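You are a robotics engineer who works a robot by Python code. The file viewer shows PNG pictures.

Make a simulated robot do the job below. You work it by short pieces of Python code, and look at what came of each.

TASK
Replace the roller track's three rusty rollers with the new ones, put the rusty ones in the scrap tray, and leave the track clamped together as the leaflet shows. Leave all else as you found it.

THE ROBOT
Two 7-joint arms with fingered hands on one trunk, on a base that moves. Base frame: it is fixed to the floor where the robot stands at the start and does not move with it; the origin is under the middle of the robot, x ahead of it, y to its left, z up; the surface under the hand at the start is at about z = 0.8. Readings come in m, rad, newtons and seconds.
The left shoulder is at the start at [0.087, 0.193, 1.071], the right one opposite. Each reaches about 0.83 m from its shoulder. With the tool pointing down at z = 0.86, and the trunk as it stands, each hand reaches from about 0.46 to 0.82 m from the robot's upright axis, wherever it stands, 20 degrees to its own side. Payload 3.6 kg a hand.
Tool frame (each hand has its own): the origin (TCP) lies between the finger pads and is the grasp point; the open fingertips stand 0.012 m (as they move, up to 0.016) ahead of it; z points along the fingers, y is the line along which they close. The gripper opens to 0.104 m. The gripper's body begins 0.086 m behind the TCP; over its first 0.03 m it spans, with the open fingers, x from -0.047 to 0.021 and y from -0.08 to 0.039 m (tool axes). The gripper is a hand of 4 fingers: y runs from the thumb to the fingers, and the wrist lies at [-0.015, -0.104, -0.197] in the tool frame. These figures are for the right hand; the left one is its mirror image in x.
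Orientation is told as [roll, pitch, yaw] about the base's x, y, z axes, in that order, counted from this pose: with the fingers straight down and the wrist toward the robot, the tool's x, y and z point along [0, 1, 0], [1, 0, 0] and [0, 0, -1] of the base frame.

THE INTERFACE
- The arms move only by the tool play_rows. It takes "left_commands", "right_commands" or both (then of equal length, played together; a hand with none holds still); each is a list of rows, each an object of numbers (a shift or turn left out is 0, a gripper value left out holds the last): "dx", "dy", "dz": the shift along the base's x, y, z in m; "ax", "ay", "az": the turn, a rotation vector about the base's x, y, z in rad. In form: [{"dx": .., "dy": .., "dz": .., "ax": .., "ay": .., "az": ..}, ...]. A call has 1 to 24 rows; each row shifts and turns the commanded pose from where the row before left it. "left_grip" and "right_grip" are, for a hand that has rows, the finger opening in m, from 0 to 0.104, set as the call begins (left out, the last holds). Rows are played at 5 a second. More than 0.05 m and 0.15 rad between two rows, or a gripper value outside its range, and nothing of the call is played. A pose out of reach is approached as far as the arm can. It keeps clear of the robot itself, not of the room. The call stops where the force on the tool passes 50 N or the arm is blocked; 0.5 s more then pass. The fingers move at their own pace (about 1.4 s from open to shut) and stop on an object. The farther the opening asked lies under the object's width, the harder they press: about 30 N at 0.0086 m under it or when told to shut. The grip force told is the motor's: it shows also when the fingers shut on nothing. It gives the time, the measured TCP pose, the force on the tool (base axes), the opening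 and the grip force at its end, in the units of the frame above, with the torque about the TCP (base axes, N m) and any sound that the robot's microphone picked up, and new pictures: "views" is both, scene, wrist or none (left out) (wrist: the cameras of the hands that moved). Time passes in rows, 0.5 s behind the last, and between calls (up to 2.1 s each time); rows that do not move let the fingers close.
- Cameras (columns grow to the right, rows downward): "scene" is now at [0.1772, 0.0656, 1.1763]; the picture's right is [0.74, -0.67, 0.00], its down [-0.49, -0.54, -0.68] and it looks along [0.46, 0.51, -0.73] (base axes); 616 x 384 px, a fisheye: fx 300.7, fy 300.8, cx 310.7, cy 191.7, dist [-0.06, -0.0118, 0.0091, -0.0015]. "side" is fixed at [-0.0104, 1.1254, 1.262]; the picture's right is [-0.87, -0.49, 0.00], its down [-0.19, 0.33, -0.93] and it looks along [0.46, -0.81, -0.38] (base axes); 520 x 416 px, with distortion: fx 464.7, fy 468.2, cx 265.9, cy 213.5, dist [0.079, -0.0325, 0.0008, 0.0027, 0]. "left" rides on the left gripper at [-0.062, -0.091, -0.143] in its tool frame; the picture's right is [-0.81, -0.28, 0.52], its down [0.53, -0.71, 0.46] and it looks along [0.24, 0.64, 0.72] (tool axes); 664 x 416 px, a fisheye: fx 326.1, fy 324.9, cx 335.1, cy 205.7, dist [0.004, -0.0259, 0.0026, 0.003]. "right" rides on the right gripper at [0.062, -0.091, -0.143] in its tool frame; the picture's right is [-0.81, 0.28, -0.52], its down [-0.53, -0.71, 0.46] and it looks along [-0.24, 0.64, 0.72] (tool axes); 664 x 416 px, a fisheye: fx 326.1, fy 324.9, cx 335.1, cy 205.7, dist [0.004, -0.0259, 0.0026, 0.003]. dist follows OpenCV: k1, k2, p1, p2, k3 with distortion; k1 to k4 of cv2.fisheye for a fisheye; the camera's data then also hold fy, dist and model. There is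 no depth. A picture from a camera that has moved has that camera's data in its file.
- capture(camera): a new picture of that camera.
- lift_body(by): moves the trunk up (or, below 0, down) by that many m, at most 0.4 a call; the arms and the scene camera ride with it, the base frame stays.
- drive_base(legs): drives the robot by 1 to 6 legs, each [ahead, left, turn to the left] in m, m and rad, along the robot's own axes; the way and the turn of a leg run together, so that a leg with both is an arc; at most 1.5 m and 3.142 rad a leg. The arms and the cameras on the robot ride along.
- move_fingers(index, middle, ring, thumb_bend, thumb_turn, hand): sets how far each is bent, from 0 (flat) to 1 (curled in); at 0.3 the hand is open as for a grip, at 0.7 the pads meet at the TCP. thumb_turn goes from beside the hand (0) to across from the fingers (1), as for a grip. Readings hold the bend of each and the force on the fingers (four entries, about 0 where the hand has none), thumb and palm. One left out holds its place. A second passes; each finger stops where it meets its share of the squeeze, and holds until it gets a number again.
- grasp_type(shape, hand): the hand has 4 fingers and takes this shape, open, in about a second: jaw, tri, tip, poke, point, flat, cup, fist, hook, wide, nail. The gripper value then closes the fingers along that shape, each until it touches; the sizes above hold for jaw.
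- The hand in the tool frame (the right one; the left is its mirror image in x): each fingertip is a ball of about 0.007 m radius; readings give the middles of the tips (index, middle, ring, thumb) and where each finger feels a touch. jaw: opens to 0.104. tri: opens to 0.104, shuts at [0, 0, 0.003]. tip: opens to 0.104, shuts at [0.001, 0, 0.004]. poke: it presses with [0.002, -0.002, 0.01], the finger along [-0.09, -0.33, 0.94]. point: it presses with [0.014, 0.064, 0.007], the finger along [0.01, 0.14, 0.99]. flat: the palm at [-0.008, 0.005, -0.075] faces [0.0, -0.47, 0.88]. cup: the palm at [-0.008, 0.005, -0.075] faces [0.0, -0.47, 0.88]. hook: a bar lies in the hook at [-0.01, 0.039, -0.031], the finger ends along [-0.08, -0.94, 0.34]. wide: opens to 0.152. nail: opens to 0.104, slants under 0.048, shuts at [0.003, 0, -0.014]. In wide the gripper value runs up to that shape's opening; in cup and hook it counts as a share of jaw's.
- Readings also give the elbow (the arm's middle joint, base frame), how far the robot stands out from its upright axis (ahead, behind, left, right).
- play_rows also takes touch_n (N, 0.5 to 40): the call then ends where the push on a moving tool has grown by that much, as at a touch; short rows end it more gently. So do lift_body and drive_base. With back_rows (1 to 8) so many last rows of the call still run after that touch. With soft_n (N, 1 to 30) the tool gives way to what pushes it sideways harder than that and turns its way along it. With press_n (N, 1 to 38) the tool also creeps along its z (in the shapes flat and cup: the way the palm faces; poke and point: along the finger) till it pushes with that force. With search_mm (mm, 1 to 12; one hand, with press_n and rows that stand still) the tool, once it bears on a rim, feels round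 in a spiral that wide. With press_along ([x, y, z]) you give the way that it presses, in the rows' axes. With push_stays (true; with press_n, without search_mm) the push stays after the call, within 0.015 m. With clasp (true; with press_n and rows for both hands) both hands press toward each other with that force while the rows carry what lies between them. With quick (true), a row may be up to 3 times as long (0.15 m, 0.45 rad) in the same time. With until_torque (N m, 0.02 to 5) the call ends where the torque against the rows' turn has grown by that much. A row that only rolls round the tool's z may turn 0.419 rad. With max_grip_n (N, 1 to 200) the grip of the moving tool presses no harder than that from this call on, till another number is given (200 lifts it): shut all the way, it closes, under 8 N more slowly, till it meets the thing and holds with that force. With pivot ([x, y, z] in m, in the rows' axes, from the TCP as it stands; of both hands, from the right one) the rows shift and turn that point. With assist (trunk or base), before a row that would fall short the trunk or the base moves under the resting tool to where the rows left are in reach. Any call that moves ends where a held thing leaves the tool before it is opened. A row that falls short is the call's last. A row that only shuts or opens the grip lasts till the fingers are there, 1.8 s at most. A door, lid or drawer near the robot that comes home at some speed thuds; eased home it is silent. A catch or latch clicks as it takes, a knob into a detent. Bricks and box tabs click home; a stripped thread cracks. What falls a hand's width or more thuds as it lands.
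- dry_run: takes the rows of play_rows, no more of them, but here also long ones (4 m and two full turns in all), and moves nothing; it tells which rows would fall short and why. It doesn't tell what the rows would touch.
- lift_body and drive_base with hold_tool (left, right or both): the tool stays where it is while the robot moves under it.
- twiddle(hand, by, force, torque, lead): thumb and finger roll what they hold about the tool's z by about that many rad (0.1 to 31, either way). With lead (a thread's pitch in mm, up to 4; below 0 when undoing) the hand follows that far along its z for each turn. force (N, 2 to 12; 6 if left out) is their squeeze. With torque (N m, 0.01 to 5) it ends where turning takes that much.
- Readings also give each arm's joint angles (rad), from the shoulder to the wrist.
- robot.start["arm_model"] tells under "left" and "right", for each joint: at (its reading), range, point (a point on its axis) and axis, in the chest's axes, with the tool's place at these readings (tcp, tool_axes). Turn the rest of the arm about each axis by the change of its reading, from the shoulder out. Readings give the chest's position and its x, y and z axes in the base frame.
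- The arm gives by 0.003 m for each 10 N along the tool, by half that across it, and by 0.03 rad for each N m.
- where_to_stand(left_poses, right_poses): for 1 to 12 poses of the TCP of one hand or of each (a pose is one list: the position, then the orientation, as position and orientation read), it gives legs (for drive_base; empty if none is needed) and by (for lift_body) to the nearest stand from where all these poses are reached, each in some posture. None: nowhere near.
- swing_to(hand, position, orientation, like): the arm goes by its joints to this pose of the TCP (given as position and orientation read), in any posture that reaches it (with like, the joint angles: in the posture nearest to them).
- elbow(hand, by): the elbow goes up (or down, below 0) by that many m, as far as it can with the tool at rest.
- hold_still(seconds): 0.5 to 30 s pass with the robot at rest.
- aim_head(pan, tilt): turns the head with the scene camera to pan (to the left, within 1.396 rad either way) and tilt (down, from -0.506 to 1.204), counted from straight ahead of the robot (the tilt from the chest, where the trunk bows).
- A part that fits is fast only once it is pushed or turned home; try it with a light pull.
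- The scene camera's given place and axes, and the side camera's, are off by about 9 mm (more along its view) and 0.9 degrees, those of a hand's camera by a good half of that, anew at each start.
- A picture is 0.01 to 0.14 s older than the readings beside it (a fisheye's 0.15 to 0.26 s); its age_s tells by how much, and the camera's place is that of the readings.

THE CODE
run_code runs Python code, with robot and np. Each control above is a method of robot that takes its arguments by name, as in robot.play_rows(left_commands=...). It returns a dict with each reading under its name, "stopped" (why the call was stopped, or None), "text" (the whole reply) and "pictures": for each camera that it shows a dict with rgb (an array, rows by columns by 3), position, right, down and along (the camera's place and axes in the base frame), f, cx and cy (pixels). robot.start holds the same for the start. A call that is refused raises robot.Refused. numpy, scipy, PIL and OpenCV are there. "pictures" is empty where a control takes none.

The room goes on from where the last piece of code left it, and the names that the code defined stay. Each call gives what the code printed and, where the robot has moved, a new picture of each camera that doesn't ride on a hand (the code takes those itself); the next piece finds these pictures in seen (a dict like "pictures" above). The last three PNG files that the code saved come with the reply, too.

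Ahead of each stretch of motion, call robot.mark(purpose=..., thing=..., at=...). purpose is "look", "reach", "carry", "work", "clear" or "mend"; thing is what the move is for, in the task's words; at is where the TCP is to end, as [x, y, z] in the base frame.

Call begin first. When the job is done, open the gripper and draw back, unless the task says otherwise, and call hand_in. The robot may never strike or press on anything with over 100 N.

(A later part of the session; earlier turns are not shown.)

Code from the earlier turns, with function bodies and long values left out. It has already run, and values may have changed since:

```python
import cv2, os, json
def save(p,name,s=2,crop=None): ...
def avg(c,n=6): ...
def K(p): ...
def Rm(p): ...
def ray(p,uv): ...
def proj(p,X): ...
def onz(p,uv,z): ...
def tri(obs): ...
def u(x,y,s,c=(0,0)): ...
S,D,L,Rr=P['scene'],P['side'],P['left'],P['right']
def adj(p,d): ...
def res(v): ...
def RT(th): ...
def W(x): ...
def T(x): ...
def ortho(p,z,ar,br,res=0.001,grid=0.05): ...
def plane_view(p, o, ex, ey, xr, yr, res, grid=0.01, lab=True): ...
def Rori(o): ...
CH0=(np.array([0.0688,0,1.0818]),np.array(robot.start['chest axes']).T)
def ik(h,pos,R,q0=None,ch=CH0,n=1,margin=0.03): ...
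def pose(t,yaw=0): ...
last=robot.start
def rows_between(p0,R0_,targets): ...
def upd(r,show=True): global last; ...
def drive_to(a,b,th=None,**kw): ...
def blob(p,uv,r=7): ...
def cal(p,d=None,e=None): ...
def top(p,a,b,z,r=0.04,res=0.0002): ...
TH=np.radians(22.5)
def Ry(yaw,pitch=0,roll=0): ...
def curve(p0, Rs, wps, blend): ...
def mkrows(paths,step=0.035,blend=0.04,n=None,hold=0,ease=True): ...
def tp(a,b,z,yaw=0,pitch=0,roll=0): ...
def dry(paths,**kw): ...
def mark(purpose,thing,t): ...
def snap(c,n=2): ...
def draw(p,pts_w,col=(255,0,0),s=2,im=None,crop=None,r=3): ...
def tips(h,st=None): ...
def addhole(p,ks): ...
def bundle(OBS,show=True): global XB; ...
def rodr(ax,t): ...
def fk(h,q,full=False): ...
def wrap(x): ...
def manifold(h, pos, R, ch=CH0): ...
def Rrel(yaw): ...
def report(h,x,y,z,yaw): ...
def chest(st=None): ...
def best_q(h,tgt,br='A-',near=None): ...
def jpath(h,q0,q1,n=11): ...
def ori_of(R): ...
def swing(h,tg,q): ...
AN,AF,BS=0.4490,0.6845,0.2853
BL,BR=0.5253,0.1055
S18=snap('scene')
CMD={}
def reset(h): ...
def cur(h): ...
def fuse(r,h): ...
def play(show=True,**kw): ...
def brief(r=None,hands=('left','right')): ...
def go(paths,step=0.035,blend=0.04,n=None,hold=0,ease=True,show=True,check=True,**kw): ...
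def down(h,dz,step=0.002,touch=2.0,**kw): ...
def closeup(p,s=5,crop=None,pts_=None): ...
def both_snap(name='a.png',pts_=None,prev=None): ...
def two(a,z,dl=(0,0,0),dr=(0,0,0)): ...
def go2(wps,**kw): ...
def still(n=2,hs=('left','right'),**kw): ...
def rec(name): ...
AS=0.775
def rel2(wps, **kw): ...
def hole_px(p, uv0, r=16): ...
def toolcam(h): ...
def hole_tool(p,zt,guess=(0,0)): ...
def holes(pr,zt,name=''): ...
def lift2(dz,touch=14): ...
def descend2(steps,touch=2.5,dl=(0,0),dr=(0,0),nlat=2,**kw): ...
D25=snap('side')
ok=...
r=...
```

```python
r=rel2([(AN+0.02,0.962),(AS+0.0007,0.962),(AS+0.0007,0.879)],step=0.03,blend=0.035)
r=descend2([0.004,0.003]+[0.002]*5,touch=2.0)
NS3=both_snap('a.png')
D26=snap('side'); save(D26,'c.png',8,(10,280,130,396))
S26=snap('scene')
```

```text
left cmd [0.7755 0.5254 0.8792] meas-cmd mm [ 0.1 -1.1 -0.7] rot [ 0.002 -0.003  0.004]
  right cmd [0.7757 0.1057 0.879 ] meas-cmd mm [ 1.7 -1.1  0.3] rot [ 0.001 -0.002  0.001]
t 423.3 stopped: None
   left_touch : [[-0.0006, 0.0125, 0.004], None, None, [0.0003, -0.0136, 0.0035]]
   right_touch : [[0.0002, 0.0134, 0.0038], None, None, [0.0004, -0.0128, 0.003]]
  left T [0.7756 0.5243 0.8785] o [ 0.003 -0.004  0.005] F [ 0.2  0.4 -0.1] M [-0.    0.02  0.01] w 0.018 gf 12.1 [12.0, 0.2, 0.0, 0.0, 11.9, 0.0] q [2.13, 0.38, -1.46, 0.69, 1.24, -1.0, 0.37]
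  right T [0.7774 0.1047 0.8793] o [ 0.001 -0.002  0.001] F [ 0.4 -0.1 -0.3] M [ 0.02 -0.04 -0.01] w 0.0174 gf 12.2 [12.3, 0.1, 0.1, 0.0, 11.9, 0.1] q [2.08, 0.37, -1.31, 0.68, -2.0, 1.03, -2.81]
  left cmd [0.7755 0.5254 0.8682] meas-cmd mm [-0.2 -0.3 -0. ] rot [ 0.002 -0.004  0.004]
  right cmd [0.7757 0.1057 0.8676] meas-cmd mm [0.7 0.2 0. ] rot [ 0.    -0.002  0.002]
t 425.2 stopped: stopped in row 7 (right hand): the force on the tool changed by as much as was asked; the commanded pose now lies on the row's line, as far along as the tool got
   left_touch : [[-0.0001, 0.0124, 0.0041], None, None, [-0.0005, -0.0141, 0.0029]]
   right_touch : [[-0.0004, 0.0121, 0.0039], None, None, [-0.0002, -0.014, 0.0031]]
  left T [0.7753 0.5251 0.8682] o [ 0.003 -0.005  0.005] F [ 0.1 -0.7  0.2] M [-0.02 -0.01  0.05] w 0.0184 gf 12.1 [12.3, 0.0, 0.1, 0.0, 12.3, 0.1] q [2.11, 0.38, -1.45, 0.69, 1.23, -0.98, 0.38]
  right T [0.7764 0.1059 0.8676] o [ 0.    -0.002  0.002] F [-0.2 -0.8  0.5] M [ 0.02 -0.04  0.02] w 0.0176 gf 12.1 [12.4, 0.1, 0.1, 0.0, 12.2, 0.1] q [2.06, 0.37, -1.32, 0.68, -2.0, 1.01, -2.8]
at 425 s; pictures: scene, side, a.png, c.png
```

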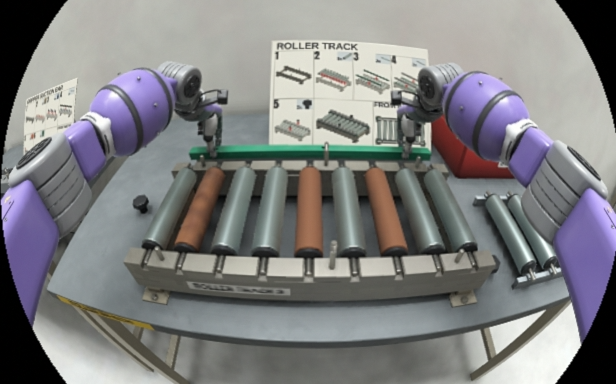

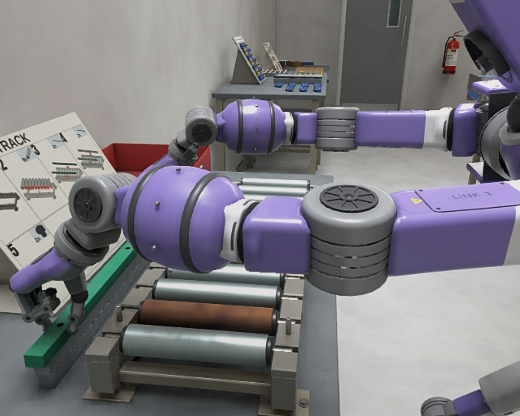

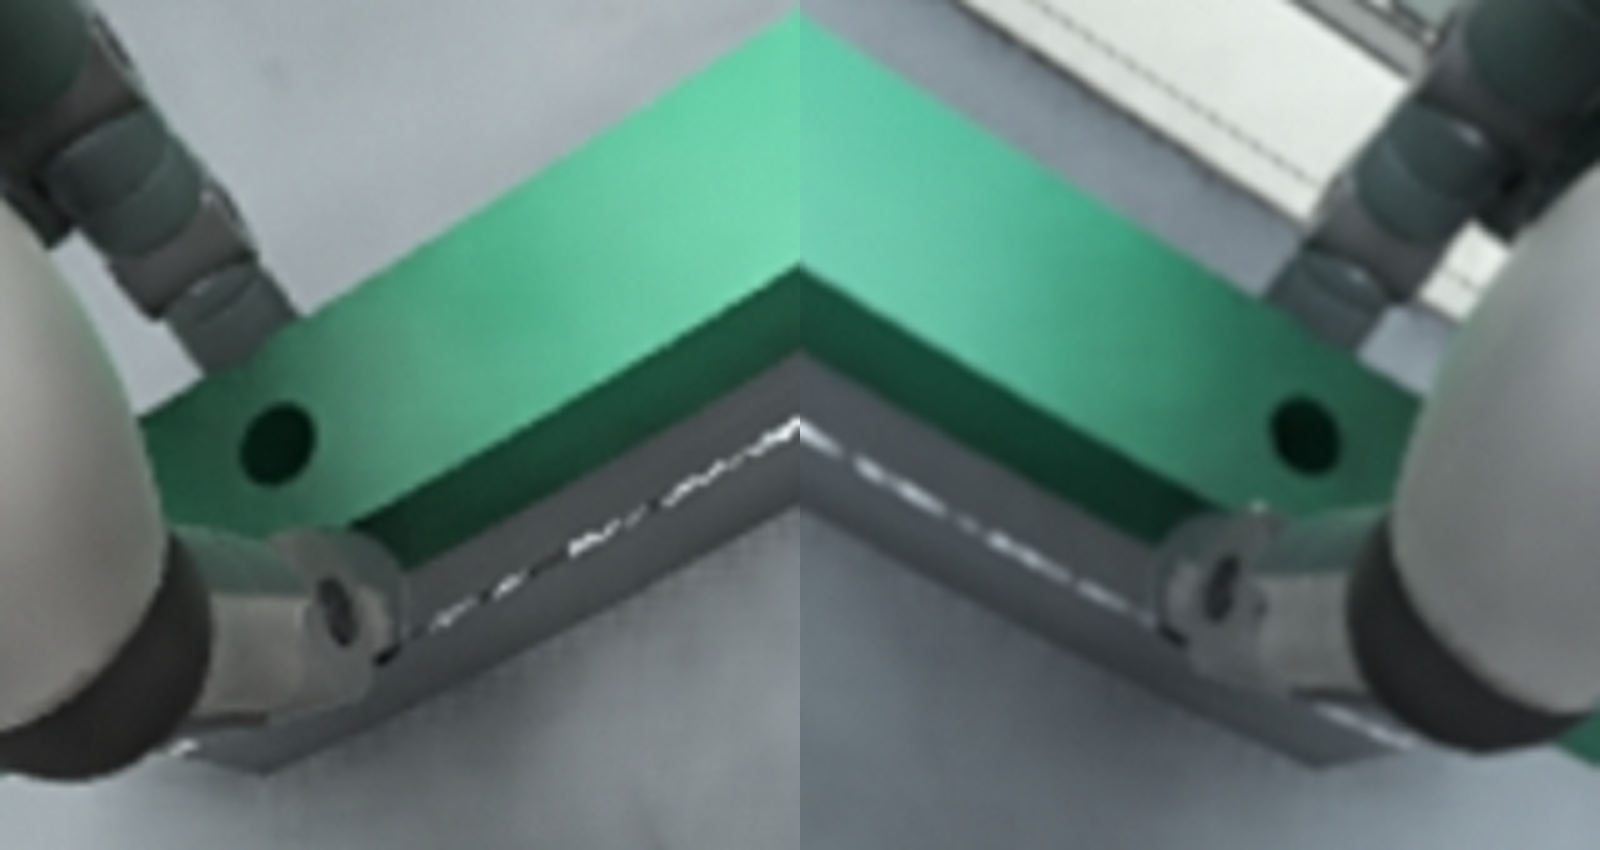

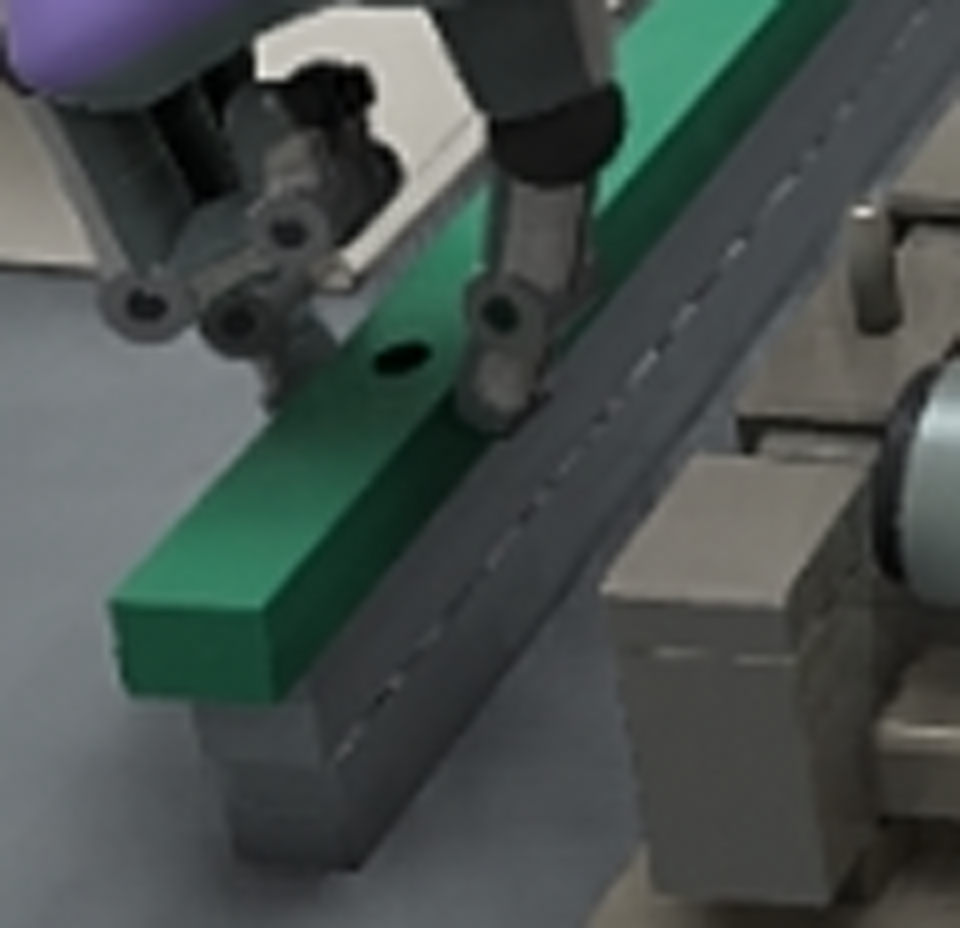

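```python
rec('near strip set')
def chest_at(a,b,hd):
    R=RT(TH+hd); return (W([a,b,0])+R@np.array([0.069,0,1.082]),R@CH0[1])
AC=(AN+AF)/2
poses={'r8':(AC,0.4953,0.878,1.571),'r8up':(AC,0.4953,0.98,1.571),'r5':(AC,0.3153,0.878,1.571),'r3':(AC,0.1953,0.878,1.571),'mid':(AC,0.05,0.98,1.571),'n1':(0.548,-0.085,0.832,1.571),'n3':(0.548,-0.226,0.832,1.571),'t1':(0.95,-0.195,0.826,0.05),'t1up':(0.93,-0.195,0.95,0.05),'t3':(0.85,-0.195,0.826,0.05)}
for st in [(0.15,0.13,0.3),(0.17,0.16,0.2),(0.13,0.10,0.45)]:
    ch=chest_at(*st); print(st)
    for k,v in poses.items():
        tg=tp(*v); o=[t for t in manifold('right',tg[0],tg[1],ch) if t[3]=='A-' and t[1][2]>1.02 and t[0][2]<0]
        if not o: print('  ',k,'none'); continue
        b=max(o,key=lambda t:t[2]); el=RT(TH+st[2]).T@(b[1]-W([st[0],st[1],0]))
        print('  ',k,len(o),'margin %.2f'%b[2],b[0].round(2),'elbow rel',el.round(2))
```

```text
(0.15, 0.13, 0.3)
   r8 17 margin 0.37 [ 2.22 -0.04 -1.62  1.31  1.57 -0.89  0.09] elbow rel [ 0.4  -0.15  1.08]
   r8up 21 margin 0.35 [ 2.43 -0.05 -1.57  1.24  1.8  -1.    0.03] elbow rel [ 0.39 -0.15  1.15]
   r5 27 margin 0.89 [ 1.98  0.53 -1.34  1.98  1.38 -1.12  0.16] elbow rel [ 0.37 -0.33  1.03]
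   r3 13 margin 0.95 [ 1.97  0.95 -1.33  2.23  1.53 -1.06 -0.  ] elbow rel [ 0.29 -0.43  1.04]
   mid 13 margin 0.72 [ 2.24  1.41 -1.25  2.25  2.08 -1.27 -0.39] elbow rel [ 0.16 -0.5   1.09]
   n1 none
   n3 none
   t1 21 margin 1.06 [ 1.91  0.89 -1.09  0.61  1.3  -0.95 -0.09] elbow rel [ 0.3  -0.42  1.03]
   t1up 27 margin 0.81 [ 2.15  1.   -1.17  0.81  1.28 -1.19  0.03] elbow rel [ 0.28 -0.44  1.08]
   t3 19 margin 1.11 [ 1.8   1.34 -1.26  1.4   1.27 -0.9   0.38] elbow rel [ 0.18 -0.49  1.04]
(0.17, 0.16, 0.2)
   r8 16 margin 0.33 [ 2.18 -0.08 -1.57  1.4   1.5  -0.93  0.14] elbow rel [ 0.39 -0.14  1.07]
   r8up 20 margin 0.31 [ 2.48 -0.09 -1.61  1.34  1.85 -0.94  0.06] elbow rel [ 0.38 -0.14  1.16]
   r5 23 margin 0.90 [ 2.06  0.5  -1.44  2.04  1.41 -1.05  0.18] elbow rel [ 0.37 -0.32  1.04]
   r3 13 margin 0.94 [ 1.97  0.91 -1.33  2.27  1.55 -1.07 -0.03] elbow rel [ 0.3  -0.42  1.04]
   mid 10 margin 0.66 [ 1.95  1.34 -0.92  2.25  2.08 -1.34 -0.41] elbow rel [ 0.18 -0.49  1.07]
   n1 none
   n3 none
   t1 21 margin 1.04 [ 1.91  0.79 -1.01  0.57  1.25 -0.97 -0.16] elbow rel [ 0.32 -0.4   1.02]
   t1up 27 margin 0.80 [ 2.13  0.91 -1.11  0.78  1.26 -1.21 -0.03] elbow rel [ 0.3  -0.42  1.08]
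   t3 18 margin 1.10 [ 1.81  1.27 -1.24  1.38  1.28 -0.91  0.32] elbow rel [ 0.2  -0.48  1.04]
(0.13, 0.1, 0.45)
   r8 15 margin 0.49 [ 2.19  0.09 -1.59  1.28  1.55 -0.92  0.09] elbow rel [ 0.4  -0.19  1.08]
   r8up 21 margin 0.47 [ 2.43  0.06 -1.61  1.2   1.81 -0.99  0.03] elbow rel [ 0.39 -0.18  1.15]
   r5 29 margin 0.92 [ 2.04  0.67 -1.41  1.97  1.4  -1.05  0.19] elbow rel [ 0.35 -0.36  1.04]
   r3 14 margin 0.97 [ 1.97  1.07 -1.32  2.23  1.52 -1.04  0.03] elbow rel [ 0.26 -0.45  1.04]
   mid 11 margin 0.71 [ 1.69  1.52 -0.68  2.26  2.04 -1.3  -0.34] elbow rel [ 0.13 -0.5   1.08]
   n1 none
   n3 none
   t1 20 margin 1.08 [ 1.86  1.06 -1.1   0.67  1.34 -0.93 -0.03] elbow rel [ 0.26 -0.45  1.03]
   t1up 26 margin 0.80 [ 2.11  1.15 -1.11  0.86  1.24 -1.21  0.06] elbow rel [ 0.24 -0.47  1.07]
   t3 24 margin 1.09 [ 1.27  1.47 -0.73  1.43  1.25 -0.9   0.42] elbow rel [ 0.13 -0.5   1.04]
at 425 s; pictures: none, as the robot has not moved
```

```python
for st in [(0.15,0.15,0.2),(0.15,0.17,0.1)]:
    ch=chest_at(*st); print(st)
    for k in ['r8','r8up','r3','n1','n3','t1','t3']:
        tg=tp(*poses[k]); o=[t for t in manifold('right',tg[0],tg[1],ch) if t[3][1]=='-' and t[1][2]>1.0 and t[0][2]<0 and t[0][0]>1]
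        if not o: print('  ',k,'none'); continue
        b=max(o,key=lambda t:t[2]); el=RT(TH+st[2]).T@(b[1]-W([st[0],st[1],0]))
        print('  ',k,len(o),'margin %.2f'%b[2],b[0].round(2),'elbow rel',el.round(2))
```

```text
(0.15, 0.15, 0.2)
   r8 17 margin 0.29 [ 2.16 -0.11 -1.55  1.28  1.54 -0.95  0.03] elbow rel [ 0.39 -0.13  1.07]
   r8up 24 margin 0.27 [ 2.44 -0.13 -1.57  1.21  1.86 -0.98 -0.03] elbow rel [ 0.38 -0.12  1.15]
   r3 16 margin 0.93 [ 1.98  0.86 -1.33  2.18  1.57 -1.07 -0.08] elbow rel [ 0.31 -0.41  1.03]
   n1 22 margin 0.79 [ 2.16  1.73 -1.71  2.15  2.07 -1.11 -1.12] elbow rel [ 0.06 -0.51  1.07]
   n3 21 margin 0.62 [ 2.01  1.85 -1.59  1.77  2.24 -1.36 -1.58] elbow rel [ 0.03 -0.5   1.08]
   t1 none
   t3 19 margin 1.07 [ 1.81  1.19 -1.21  1.29  1.26 -0.93  0.29] elbow rel [ 0.22 -0.47  1.03]
(0.15, 0.17, 0.1)
   r8 16 margin 0.21 [ 2.19 -0.19 -1.58  1.26  1.62 -0.92 -0.03] elbow rel [ 0.39 -0.11  1.08]
   r8up 20 margin 0.20 [ 2.46 -0.2  -1.58  1.18  1.92 -0.97 -0.1 ] elbow rel [ 0.37 -0.1   1.16]
   r3 27 margin 0.92 [ 1.98  0.78 -1.34  2.13  1.61 -1.09 -0.16] elbow rel [ 0.32 -0.39  1.03]
   n1 19 margin 0.77 [ 2.12  1.59 -1.66  2.07  2.09 -1.13 -1.16] elbow rel [ 0.11 -0.51  1.07]
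   n3 21 margin 0.62 [ 1.86  1.69 -1.44  1.68  2.25 -1.38 -1.61] elbow rel [ 0.08 -0.51  1.08]
   t1 none
   t3 20 margin 1.05 [ 1.85  1.02 -1.2   1.16  1.27 -0.96  0.19] elbow rel [ 0.27 -0.44  1.02]
at 425 s; pictures: none, as the robot has not moved
```

```python
mark('clear','near green strip',[0.52,0.10,1.0])
r=still(2,left_grip=0.042,right_grip=0.042,show=False)
NS4=both_snap('a.png')
r=go({'left':[tp(AS,BL,0.96),tp(0.62,0.60,1.0),tp(0.46,0.72,1.01)],'right':[tp(AS,BR,0.96),tp(0.66,0.10,0.99),tp(0.54,0.10,1.0)]},step=0.035,blend=0.04)
S27=snap('scene');R27=snap('right')
mark('reach','rusty roller',[AC,0.1953,0.93])
r=drive_to(0.16,0.15,TH+0.22)
for h in CMD: reset(h)
tg=tp(AC,0.1953,0.99,1.571)
o=[t for t in manifold('right',tg[0],tg[1],chest()) if t[3][1]=='-' and t[1][2]>1.0 and t[0][2]<0 and t[0][0]>1]
qR=max(o,key=lambda t:t[2])[0]; print(qR)
jpath('right',last['right_joint angles'],qR)
```

```text
left cmd [0.46   0.7203 1.01  ] meas-cmd mm [-0.   1.4 -0.1] rot [ 0.     0.003 -0.003]
  right cmd [0.5401 0.1    0.9999] meas-cmd mm [ 0.3 -0.2 -0.4] rot [-0.     0.002  0.002]
t 430.9 stopped: None
  left T [0.46   0.7214 1.0099] o [ 0.     0.003 -0.003] F [ 0.4 -0.4 -0.1] M [ 0.03 -0.01 -0.01] w 0.0433 gf 0.1 [0.0, 0.0, 0.0, 0.0, 0.0, 0.0] q [2.33, 1.6, -1.29, 2.0, 1.5, -1.39, 0.4]
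  right T [0.5403 0.0998 0.9996] o [0.    0.002 0.002] F [-0.4 -0.2  0.3] M [-0.01 -0.01  0.04] w 0.0401 gf 0.0 [0.1, 0.1, 0.0, 0.0, 0.0, 0.0] q [2.21, 1.03, -1.22, 2.02, -1.91, 1.54, -2.21]
t 433.0 stopped: None
  left T [0.5223 0.6477 1.0089] o [-0.001  0.004  0.224] F [ 0.9 -0.1  0.4] M [-0.01  0.01 -0.04] w 0.0433 gf 0.1 [0.0, 0.1, 0.0, 0.1, 0.1, 0.0] q [2.33, 1.59, -1.29, 1.99, 1.5, -1.39, 0.41]
  right T [0.738  0.0608 0.9969] o [0.    0.004 0.226] F [ 0.6 -0.8 -0.1] M [0.02 0.06 0.01] w 0.0401 gf 0.1 [0.0, 0.0, 0.0, 0.0, 0.0, 0.1] q [2.21, 1.03, -1.22, 2.01, -1.91, 1.54, -2.21]
base T [0.1648 0.1518 0.    ] 0.22430091830127585
[ 2.2121  0.8647 -1.222   2.1824  1.8149 -1.2197  0.0159]
0.0 [0.738 0.059 0.998] z [-0. -0. -1.] elbow [ 0.53 -0.22  1.09] wrist [0.64 0.02 1.2 ]
0.1 [0.671 0.157 1.015] z [-0.3   0.41 -0.86] elbow [ 0.53 -0.22  1.09] wrist [0.64 0.03 1.19]
0.2 [0.605 0.226 1.076] z [-0.57  0.69 -0.46] elbow [ 0.53 -0.22  1.09] wrist [0.63 0.04 1.19]
0.3 [0.571 0.26  1.162] z [-0.62  0.78  0.09] elbow [ 0.54 -0.21  1.1 ] wrist [0.62 0.04 1.19]
0.4 [0.583 0.268 1.241] z [-0.38  0.72  0.58] elbow [ 0.54 -0.21  1.1 ] wrist [0.62 0.05 1.19]
0.5 [0.632 0.263 1.282] z [0.09 0.61 0.79] elbow [ 0.54 -0.2   1.1 ] wrist [0.61 0.06 1.19]
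0.6 [0.692 0.258 1.269] z [0.58 0.52 0.63] elbow [ 0.55 -0.2   1.1 ] wrist [0.61 0.07 1.19]
0.7 [0.728 0.256 1.206] z [0.87 0.46 0.16] elbow [ 0.55 -0.2   1.1 ] wrist [0.6  0.07 1.19]
0.8 [0.718 0.252 1.118] z [ 0.83  0.39 -0.4 ] elbow [ 0.55 -0.19  1.1 ] wrist [0.59 0.08 1.19]
0.9 [0.658 0.234 1.037] z [ 0.48  0.24 -0.84] elbow [ 0.56 -0.19  1.1 ] wrist [0.59 0.09 1.19]
1.0 [0.567 0.195 0.99 ] z [ 0.  0. -1.] elbow [ 0.56 -0.18  1.1 ] wrist [0.58 0.09 1.19]
at 433 s; pictures: scene, side, a.png
```

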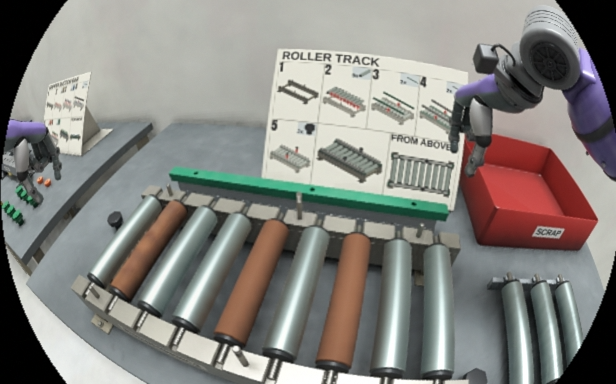

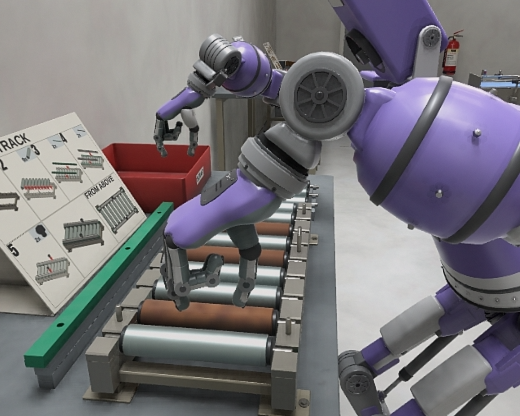

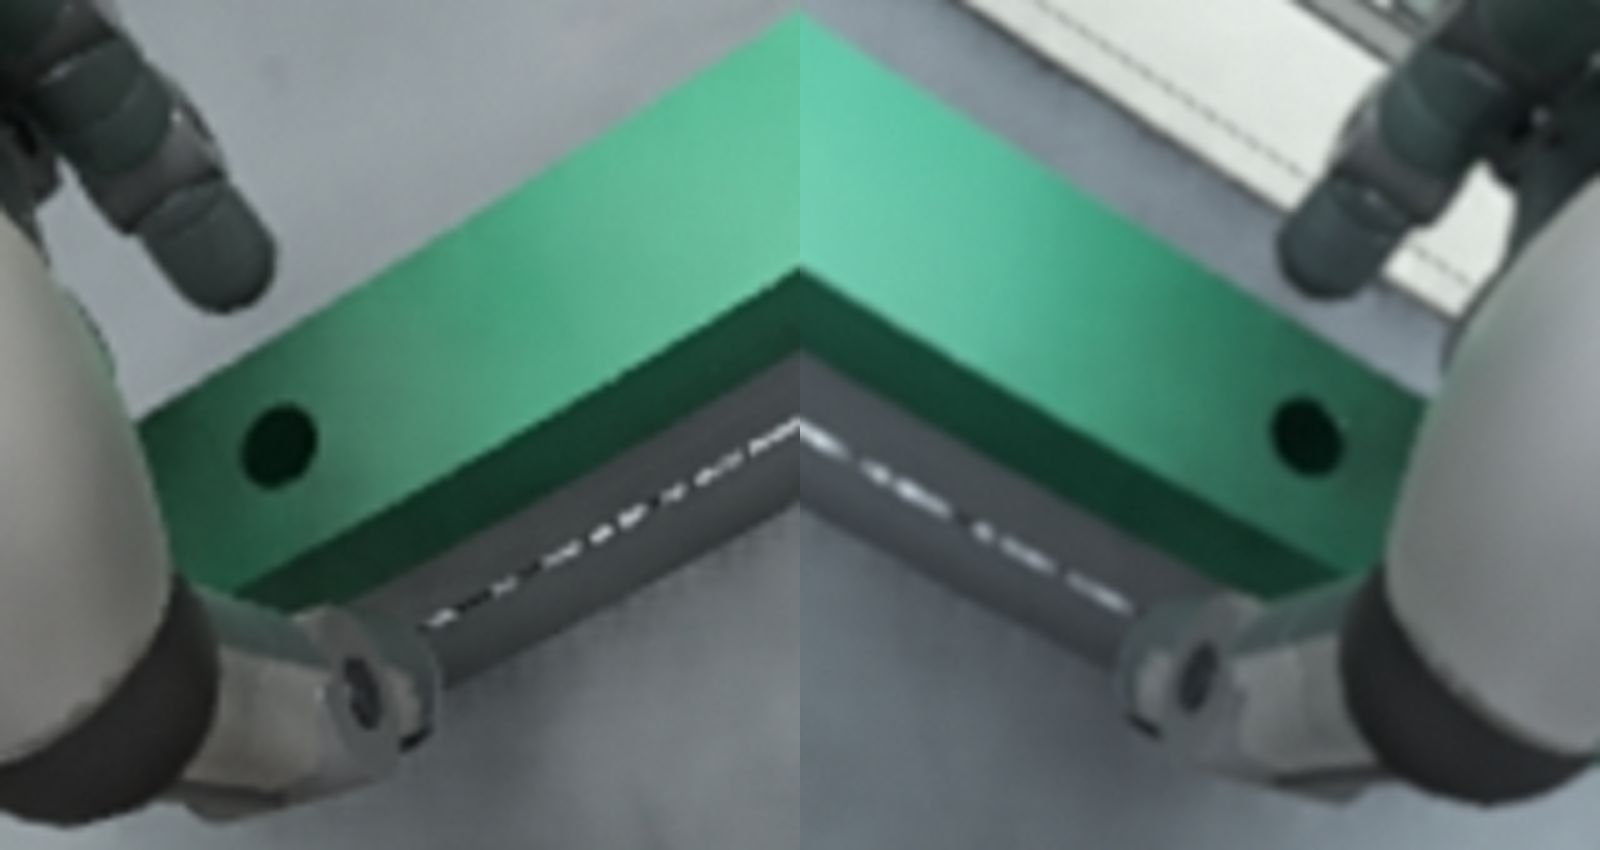

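```python
S28=snap('scene');L28=snap('left');R28=snap('right')
r=upd(robot.grasp_type(shape='tri',hand='right'),False); print(r['right_fingertips'])
try:
    swing('right',tg,qR)
except robot.Refused as e:
    print('refused',e)
```

```text
[[0.0078, 0.054, 0.0041], [-0.0095, 0.0532, 0.0034], [-0.0253, -0.0061, -0.056], [0.0006, -0.0589, 0.0028]]
t 439.0 stopped: None
  right T [0.5672 0.1958 0.989 ] o [ 0.    -0.002  1.569] F [0.5 0.6 0.1] M [ 0.    0.   -0.02] w 0.103 gf 0.1 [0.0, 0.0, 0.0, 0.0, 0.1, 0.0] q [2.16, 0.86, -1.16, 2.18, 1.8, -1.25, 0.02]
at 439 s; pictures: scene, side
```

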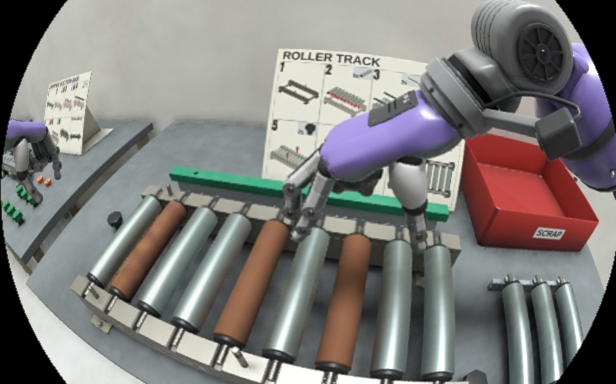

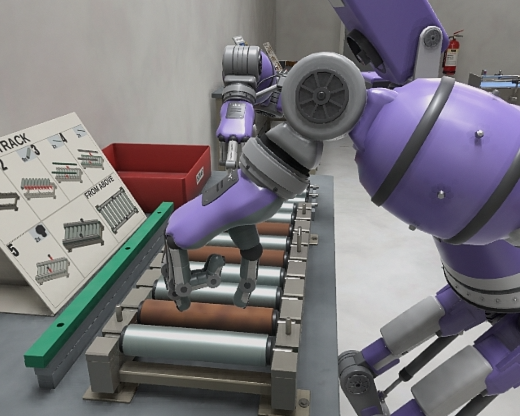

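```python
reset('right')
def sil_lines(p,c,d,rad,half):
    # silhouette lines of a cylinder (centre c, direction d, world) as seen from p
    o=np.array(p['position']); v=o-c; v=v-d*(v@d); D_=np.linalg.norm(v); e1=v/D_; e2=np.cross(d,e1)
    ca=rad/D_; sa=np.sqrt(1-ca*ca); s=np.linspace(-half,half,40)[:,None]
    return [c+s*d+rad*(ca*e1+sg*sa*e2) for sg in (1,-1)]
def circle(c,d,rad,n=40):
    e1=np.cross(d,[0,0,1.]); e1/=np.linalg.norm(e1); e2=np.cross(d,e1); t=np.linspace(0,2*np.pi,n)[:,None]
    return c+rad*(np.cos(t)*e1+np.sin(t)*e2)
def poly(im,q,X,s,c0,col=(255,255,0)):
    uv=(proj(q,X)-c0+.5)*s-.5; cv2.polylines(im,[np.round(uv*8).astype(np.int32)],False,col,1,cv2.LINE_AA,3)
RAD=0.02; HALF=0.094
def draw_rollers(p,rl,s=2,crop=None,q=None):
    q=q or cal(p); c=crop or (0,0,p['rgb'].shape[1],p['rgb'].shape[0])
    im=cv2.resize(p['rgb'][c[1]:c[3],c[0]:c[2]],None,fx=s,fy=s,interpolation=cv2.INTER_CUBIC)
    for cc,d in rl:
        for X in sil_lines(q,cc,d,RAD,HALF): poly(im,q,X,s,np.array(c[:2]))
        for sg in (1,-1):
            poly(im,q,circle(cc+sg*HALF*d,d,RAD),s,np.array(c[:2]))
            poly(im,q,circle(cc+sg*0.125*d,d,0.004),s,np.array(c[:2]),(255,0,255))
    return im
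DA=W([1,0,0]); ZR=0.875
track=[(W([AC,0.0753+0.06*i,ZR]),DA) for i in range(9)]
rack=[(W([0.548,b,0.828]),DA) for b in (-0.0855,-0.1555,-0.2255)]
save(draw_rollers(S28,track+rack,5,(290,190,616,384)),'a.png',1)
save(draw_rollers(S18,track+rack,3,(110,170,616,384)),'b.png',1)
save(draw_rollers(Rr,track+rack,3,(0,30,400,340)),'c.png',1)
```

```text
at 439 s; pictures: a.png, b.png, c.png
```

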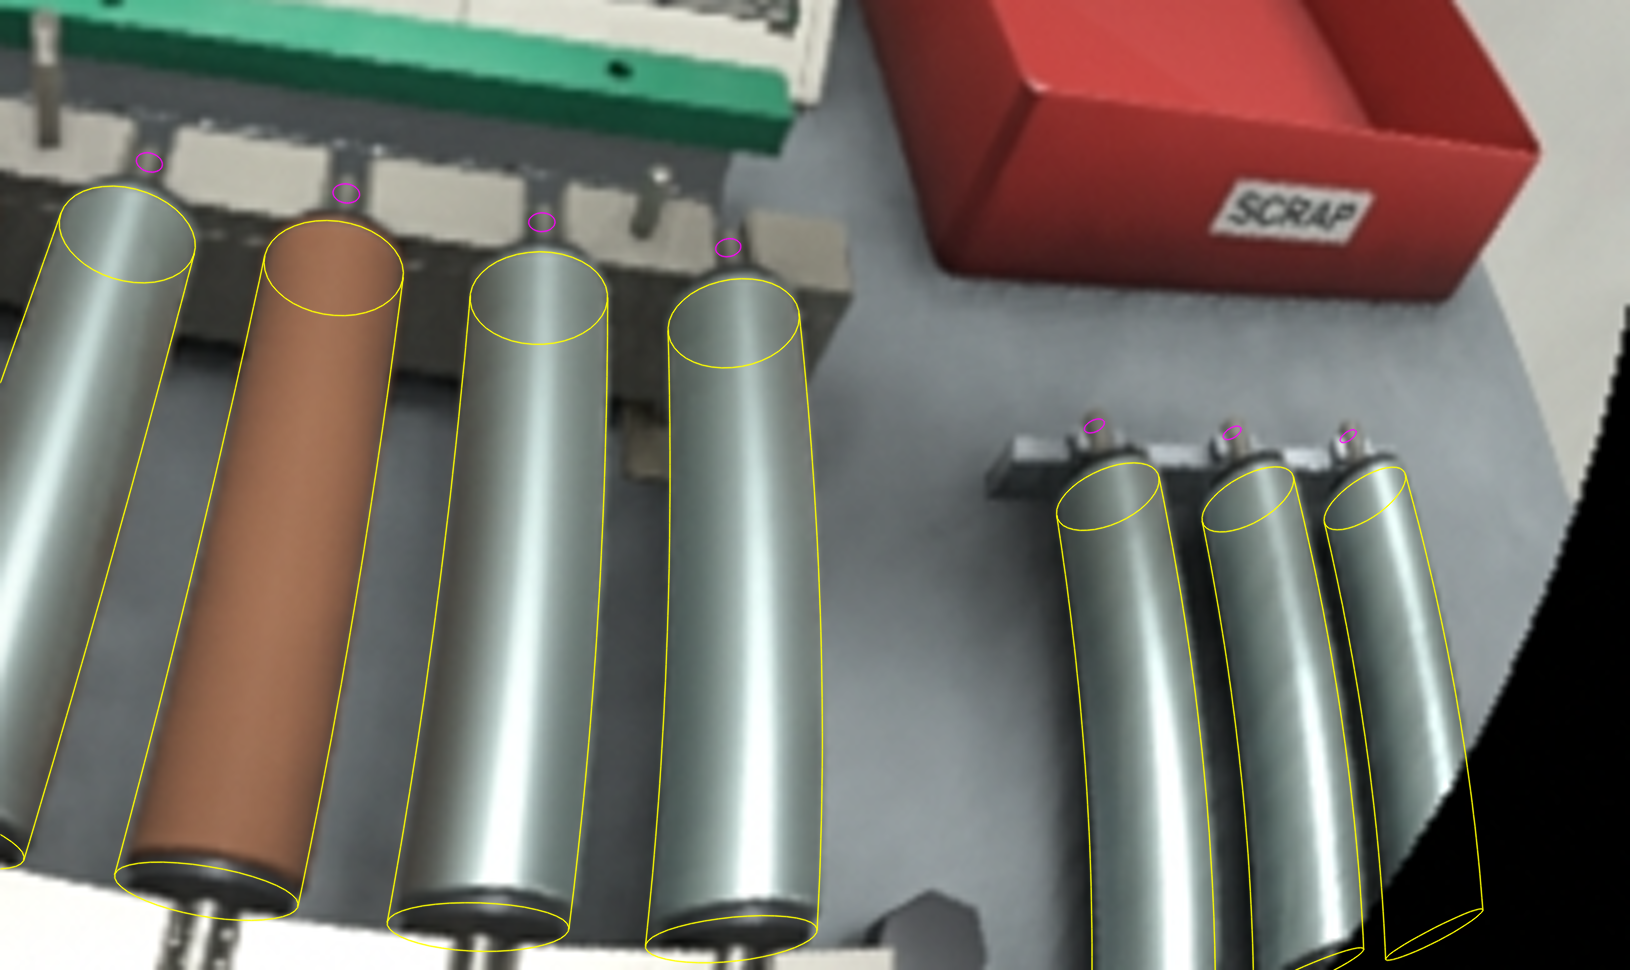

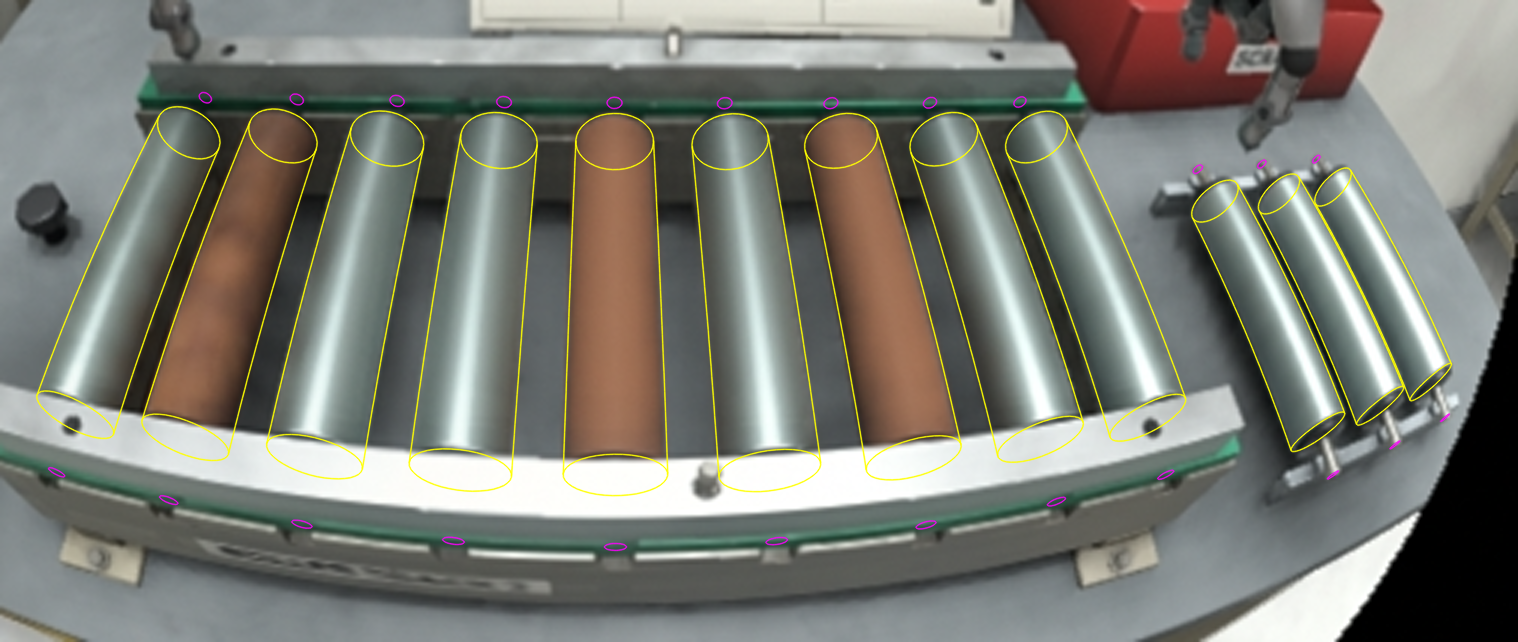

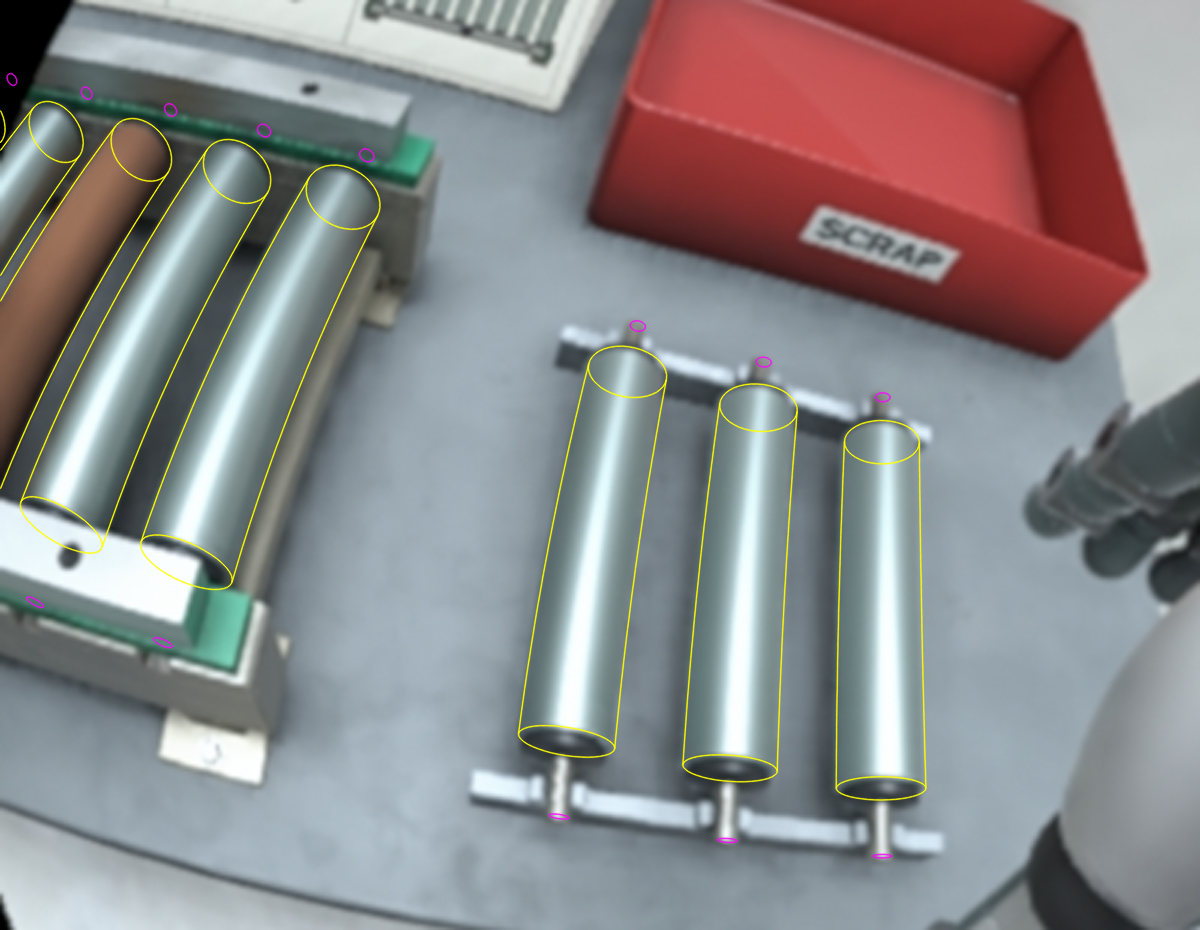

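```python
Y90=np.pi/2; B3,B5,B8=0.1954,0.3154,0.4953
mark('reach','first rusty roller',[AC,B3,0.877])
r=go({'right':[tp(AC,B3,0.915,Y90)]},step=0.015,hold=2,right_grip=0.045)
print(r['right_fingertips'],T(tips('right')))
R29=snap('right');S29=snap('scene')
save(draw_rollers(R29,track,2),'a.png',1)
save(draw_rollers(S29,track,5,(230,150,500,384)),'b.png',1)
```

```text
right cmd [0.5659 0.1949 0.9156] meas-cmd mm [-1.7 -0.9  1.1] rot [-0.004 -0.002 -0.003]
t 441.2 stopped: None
  right T [0.565  0.1945 0.9161] o [-0.002  0.004  1.567] F [0.3 0.  0.2] M [-0.04  0.02  0.03] w 0.0447 gf 0.2 [0.0, 0.1, 0.0, 0.0, 0.0, 0.0] q [2.01, 0.9, -1.25, 2.25, 1.61, -1.14, -0.0]
[[0.01, 0.0296, 0.0039], [-0.0091, 0.0293, 0.0037], [-0.0252, -0.0067, -0.0548], [-0.0002, -0.03, 0.0029]] [[0.5551 0.2241 0.9121]
 [0.5742 0.2237 0.9123]
 [0.5901 0.1879 0.971 ]
 [0.5651 0.1645 0.9133]]
at 441 s; pictures: scene, side, a.png, b.png
```

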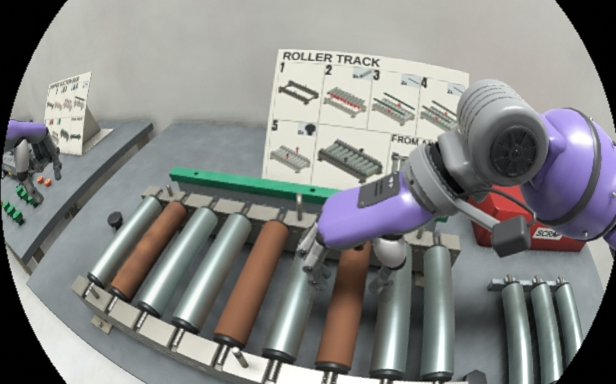

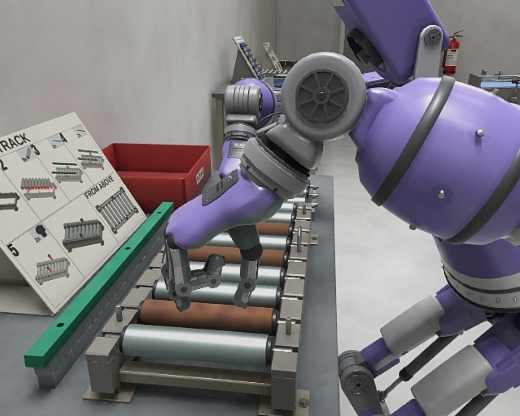

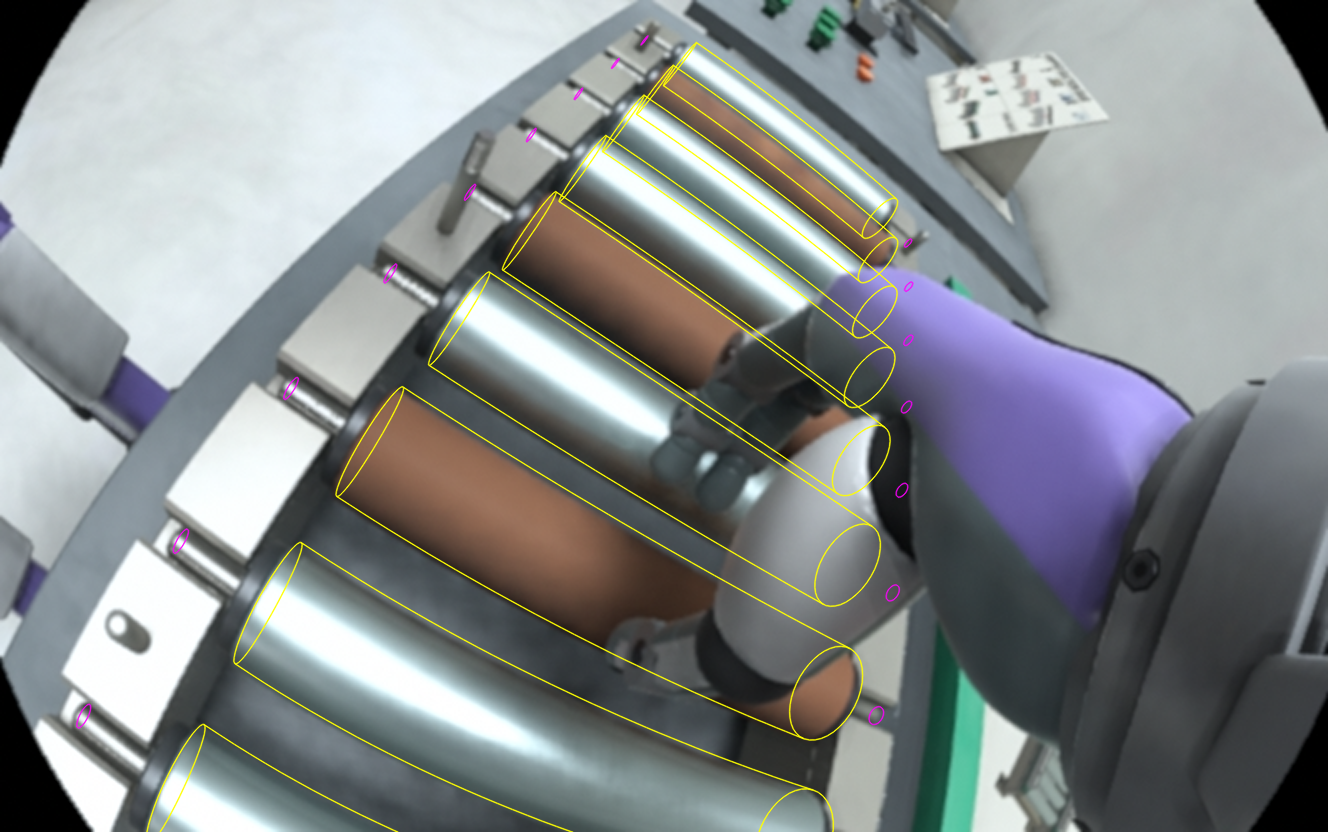

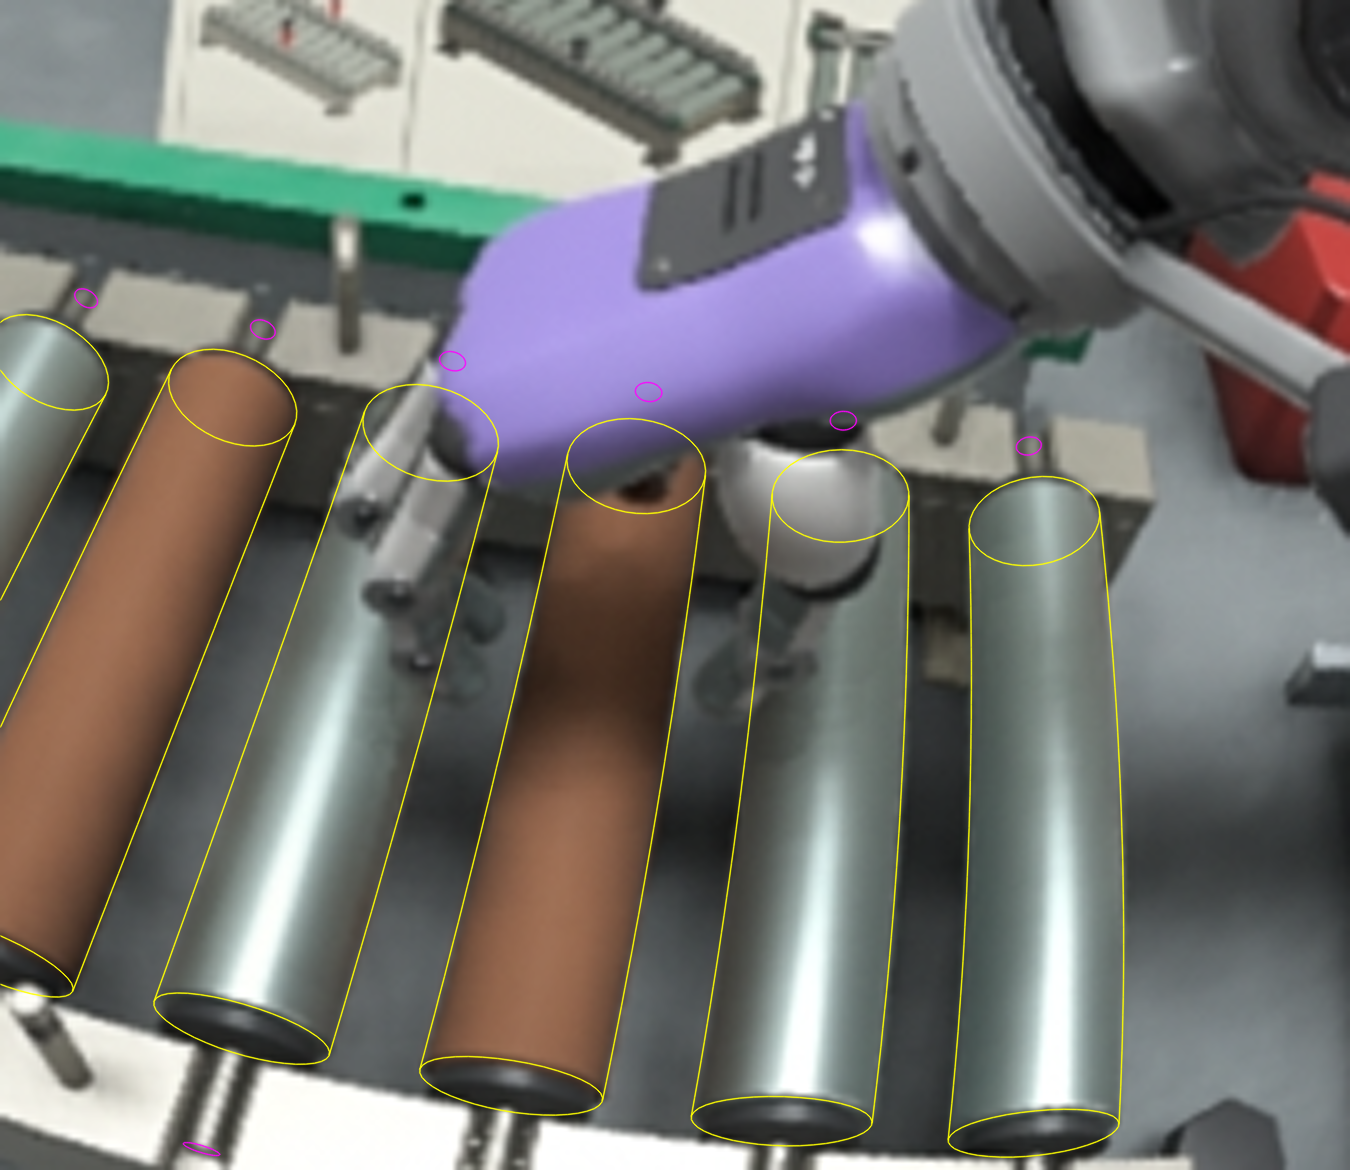

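```python
r=go({'right':[tp(AC,B3,0.895,Y90),tp(AC,B3,0.877,Y90)]},step=0.007,touch_n=4,ease=False)
R30=snap('right')
if not r['stopped']:
    r=still(2,['right'],right_grip=0.0,max_grip_n=18); print(r['right_fingertips'])
R31=snap('right');S31=snap('scene')
save(draw_rollers(R31,track,2),'a.png',1)
save(draw_rollers(S31,track,5,(230,150,500,384)),'b.png',1)
```

```text
right cmd [0.5667 0.1954 0.8897] meas-cmd mm [-0.5 -0.6 -0. ] rot [ 0.004 -0.001  0.003]
t 443.2 stopped: stopped in row 6 (right hand): the force on the tool changed by as much as was asked; the commanded pose now lies on the row's line, as far along as the tool got
   right_touch : [None, [-0.0093, 0.0478, -0.0005], None, None]
  right T [0.5661 0.1948 0.8897] o [-0.002 -0.002  1.572] F [ 0.7 -1.1  1.2] M [ 0.04 -0.04 -0.02] w 0.0444 gf 0.0 [0.0, 1.4, 0.0, 0.0, 0.1, 0.0] q [1.94, 0.91, -1.28, 2.25, 1.55, -1.1, -0.03]
at 443 s; pictures: scene, side, a.png, b.png
```

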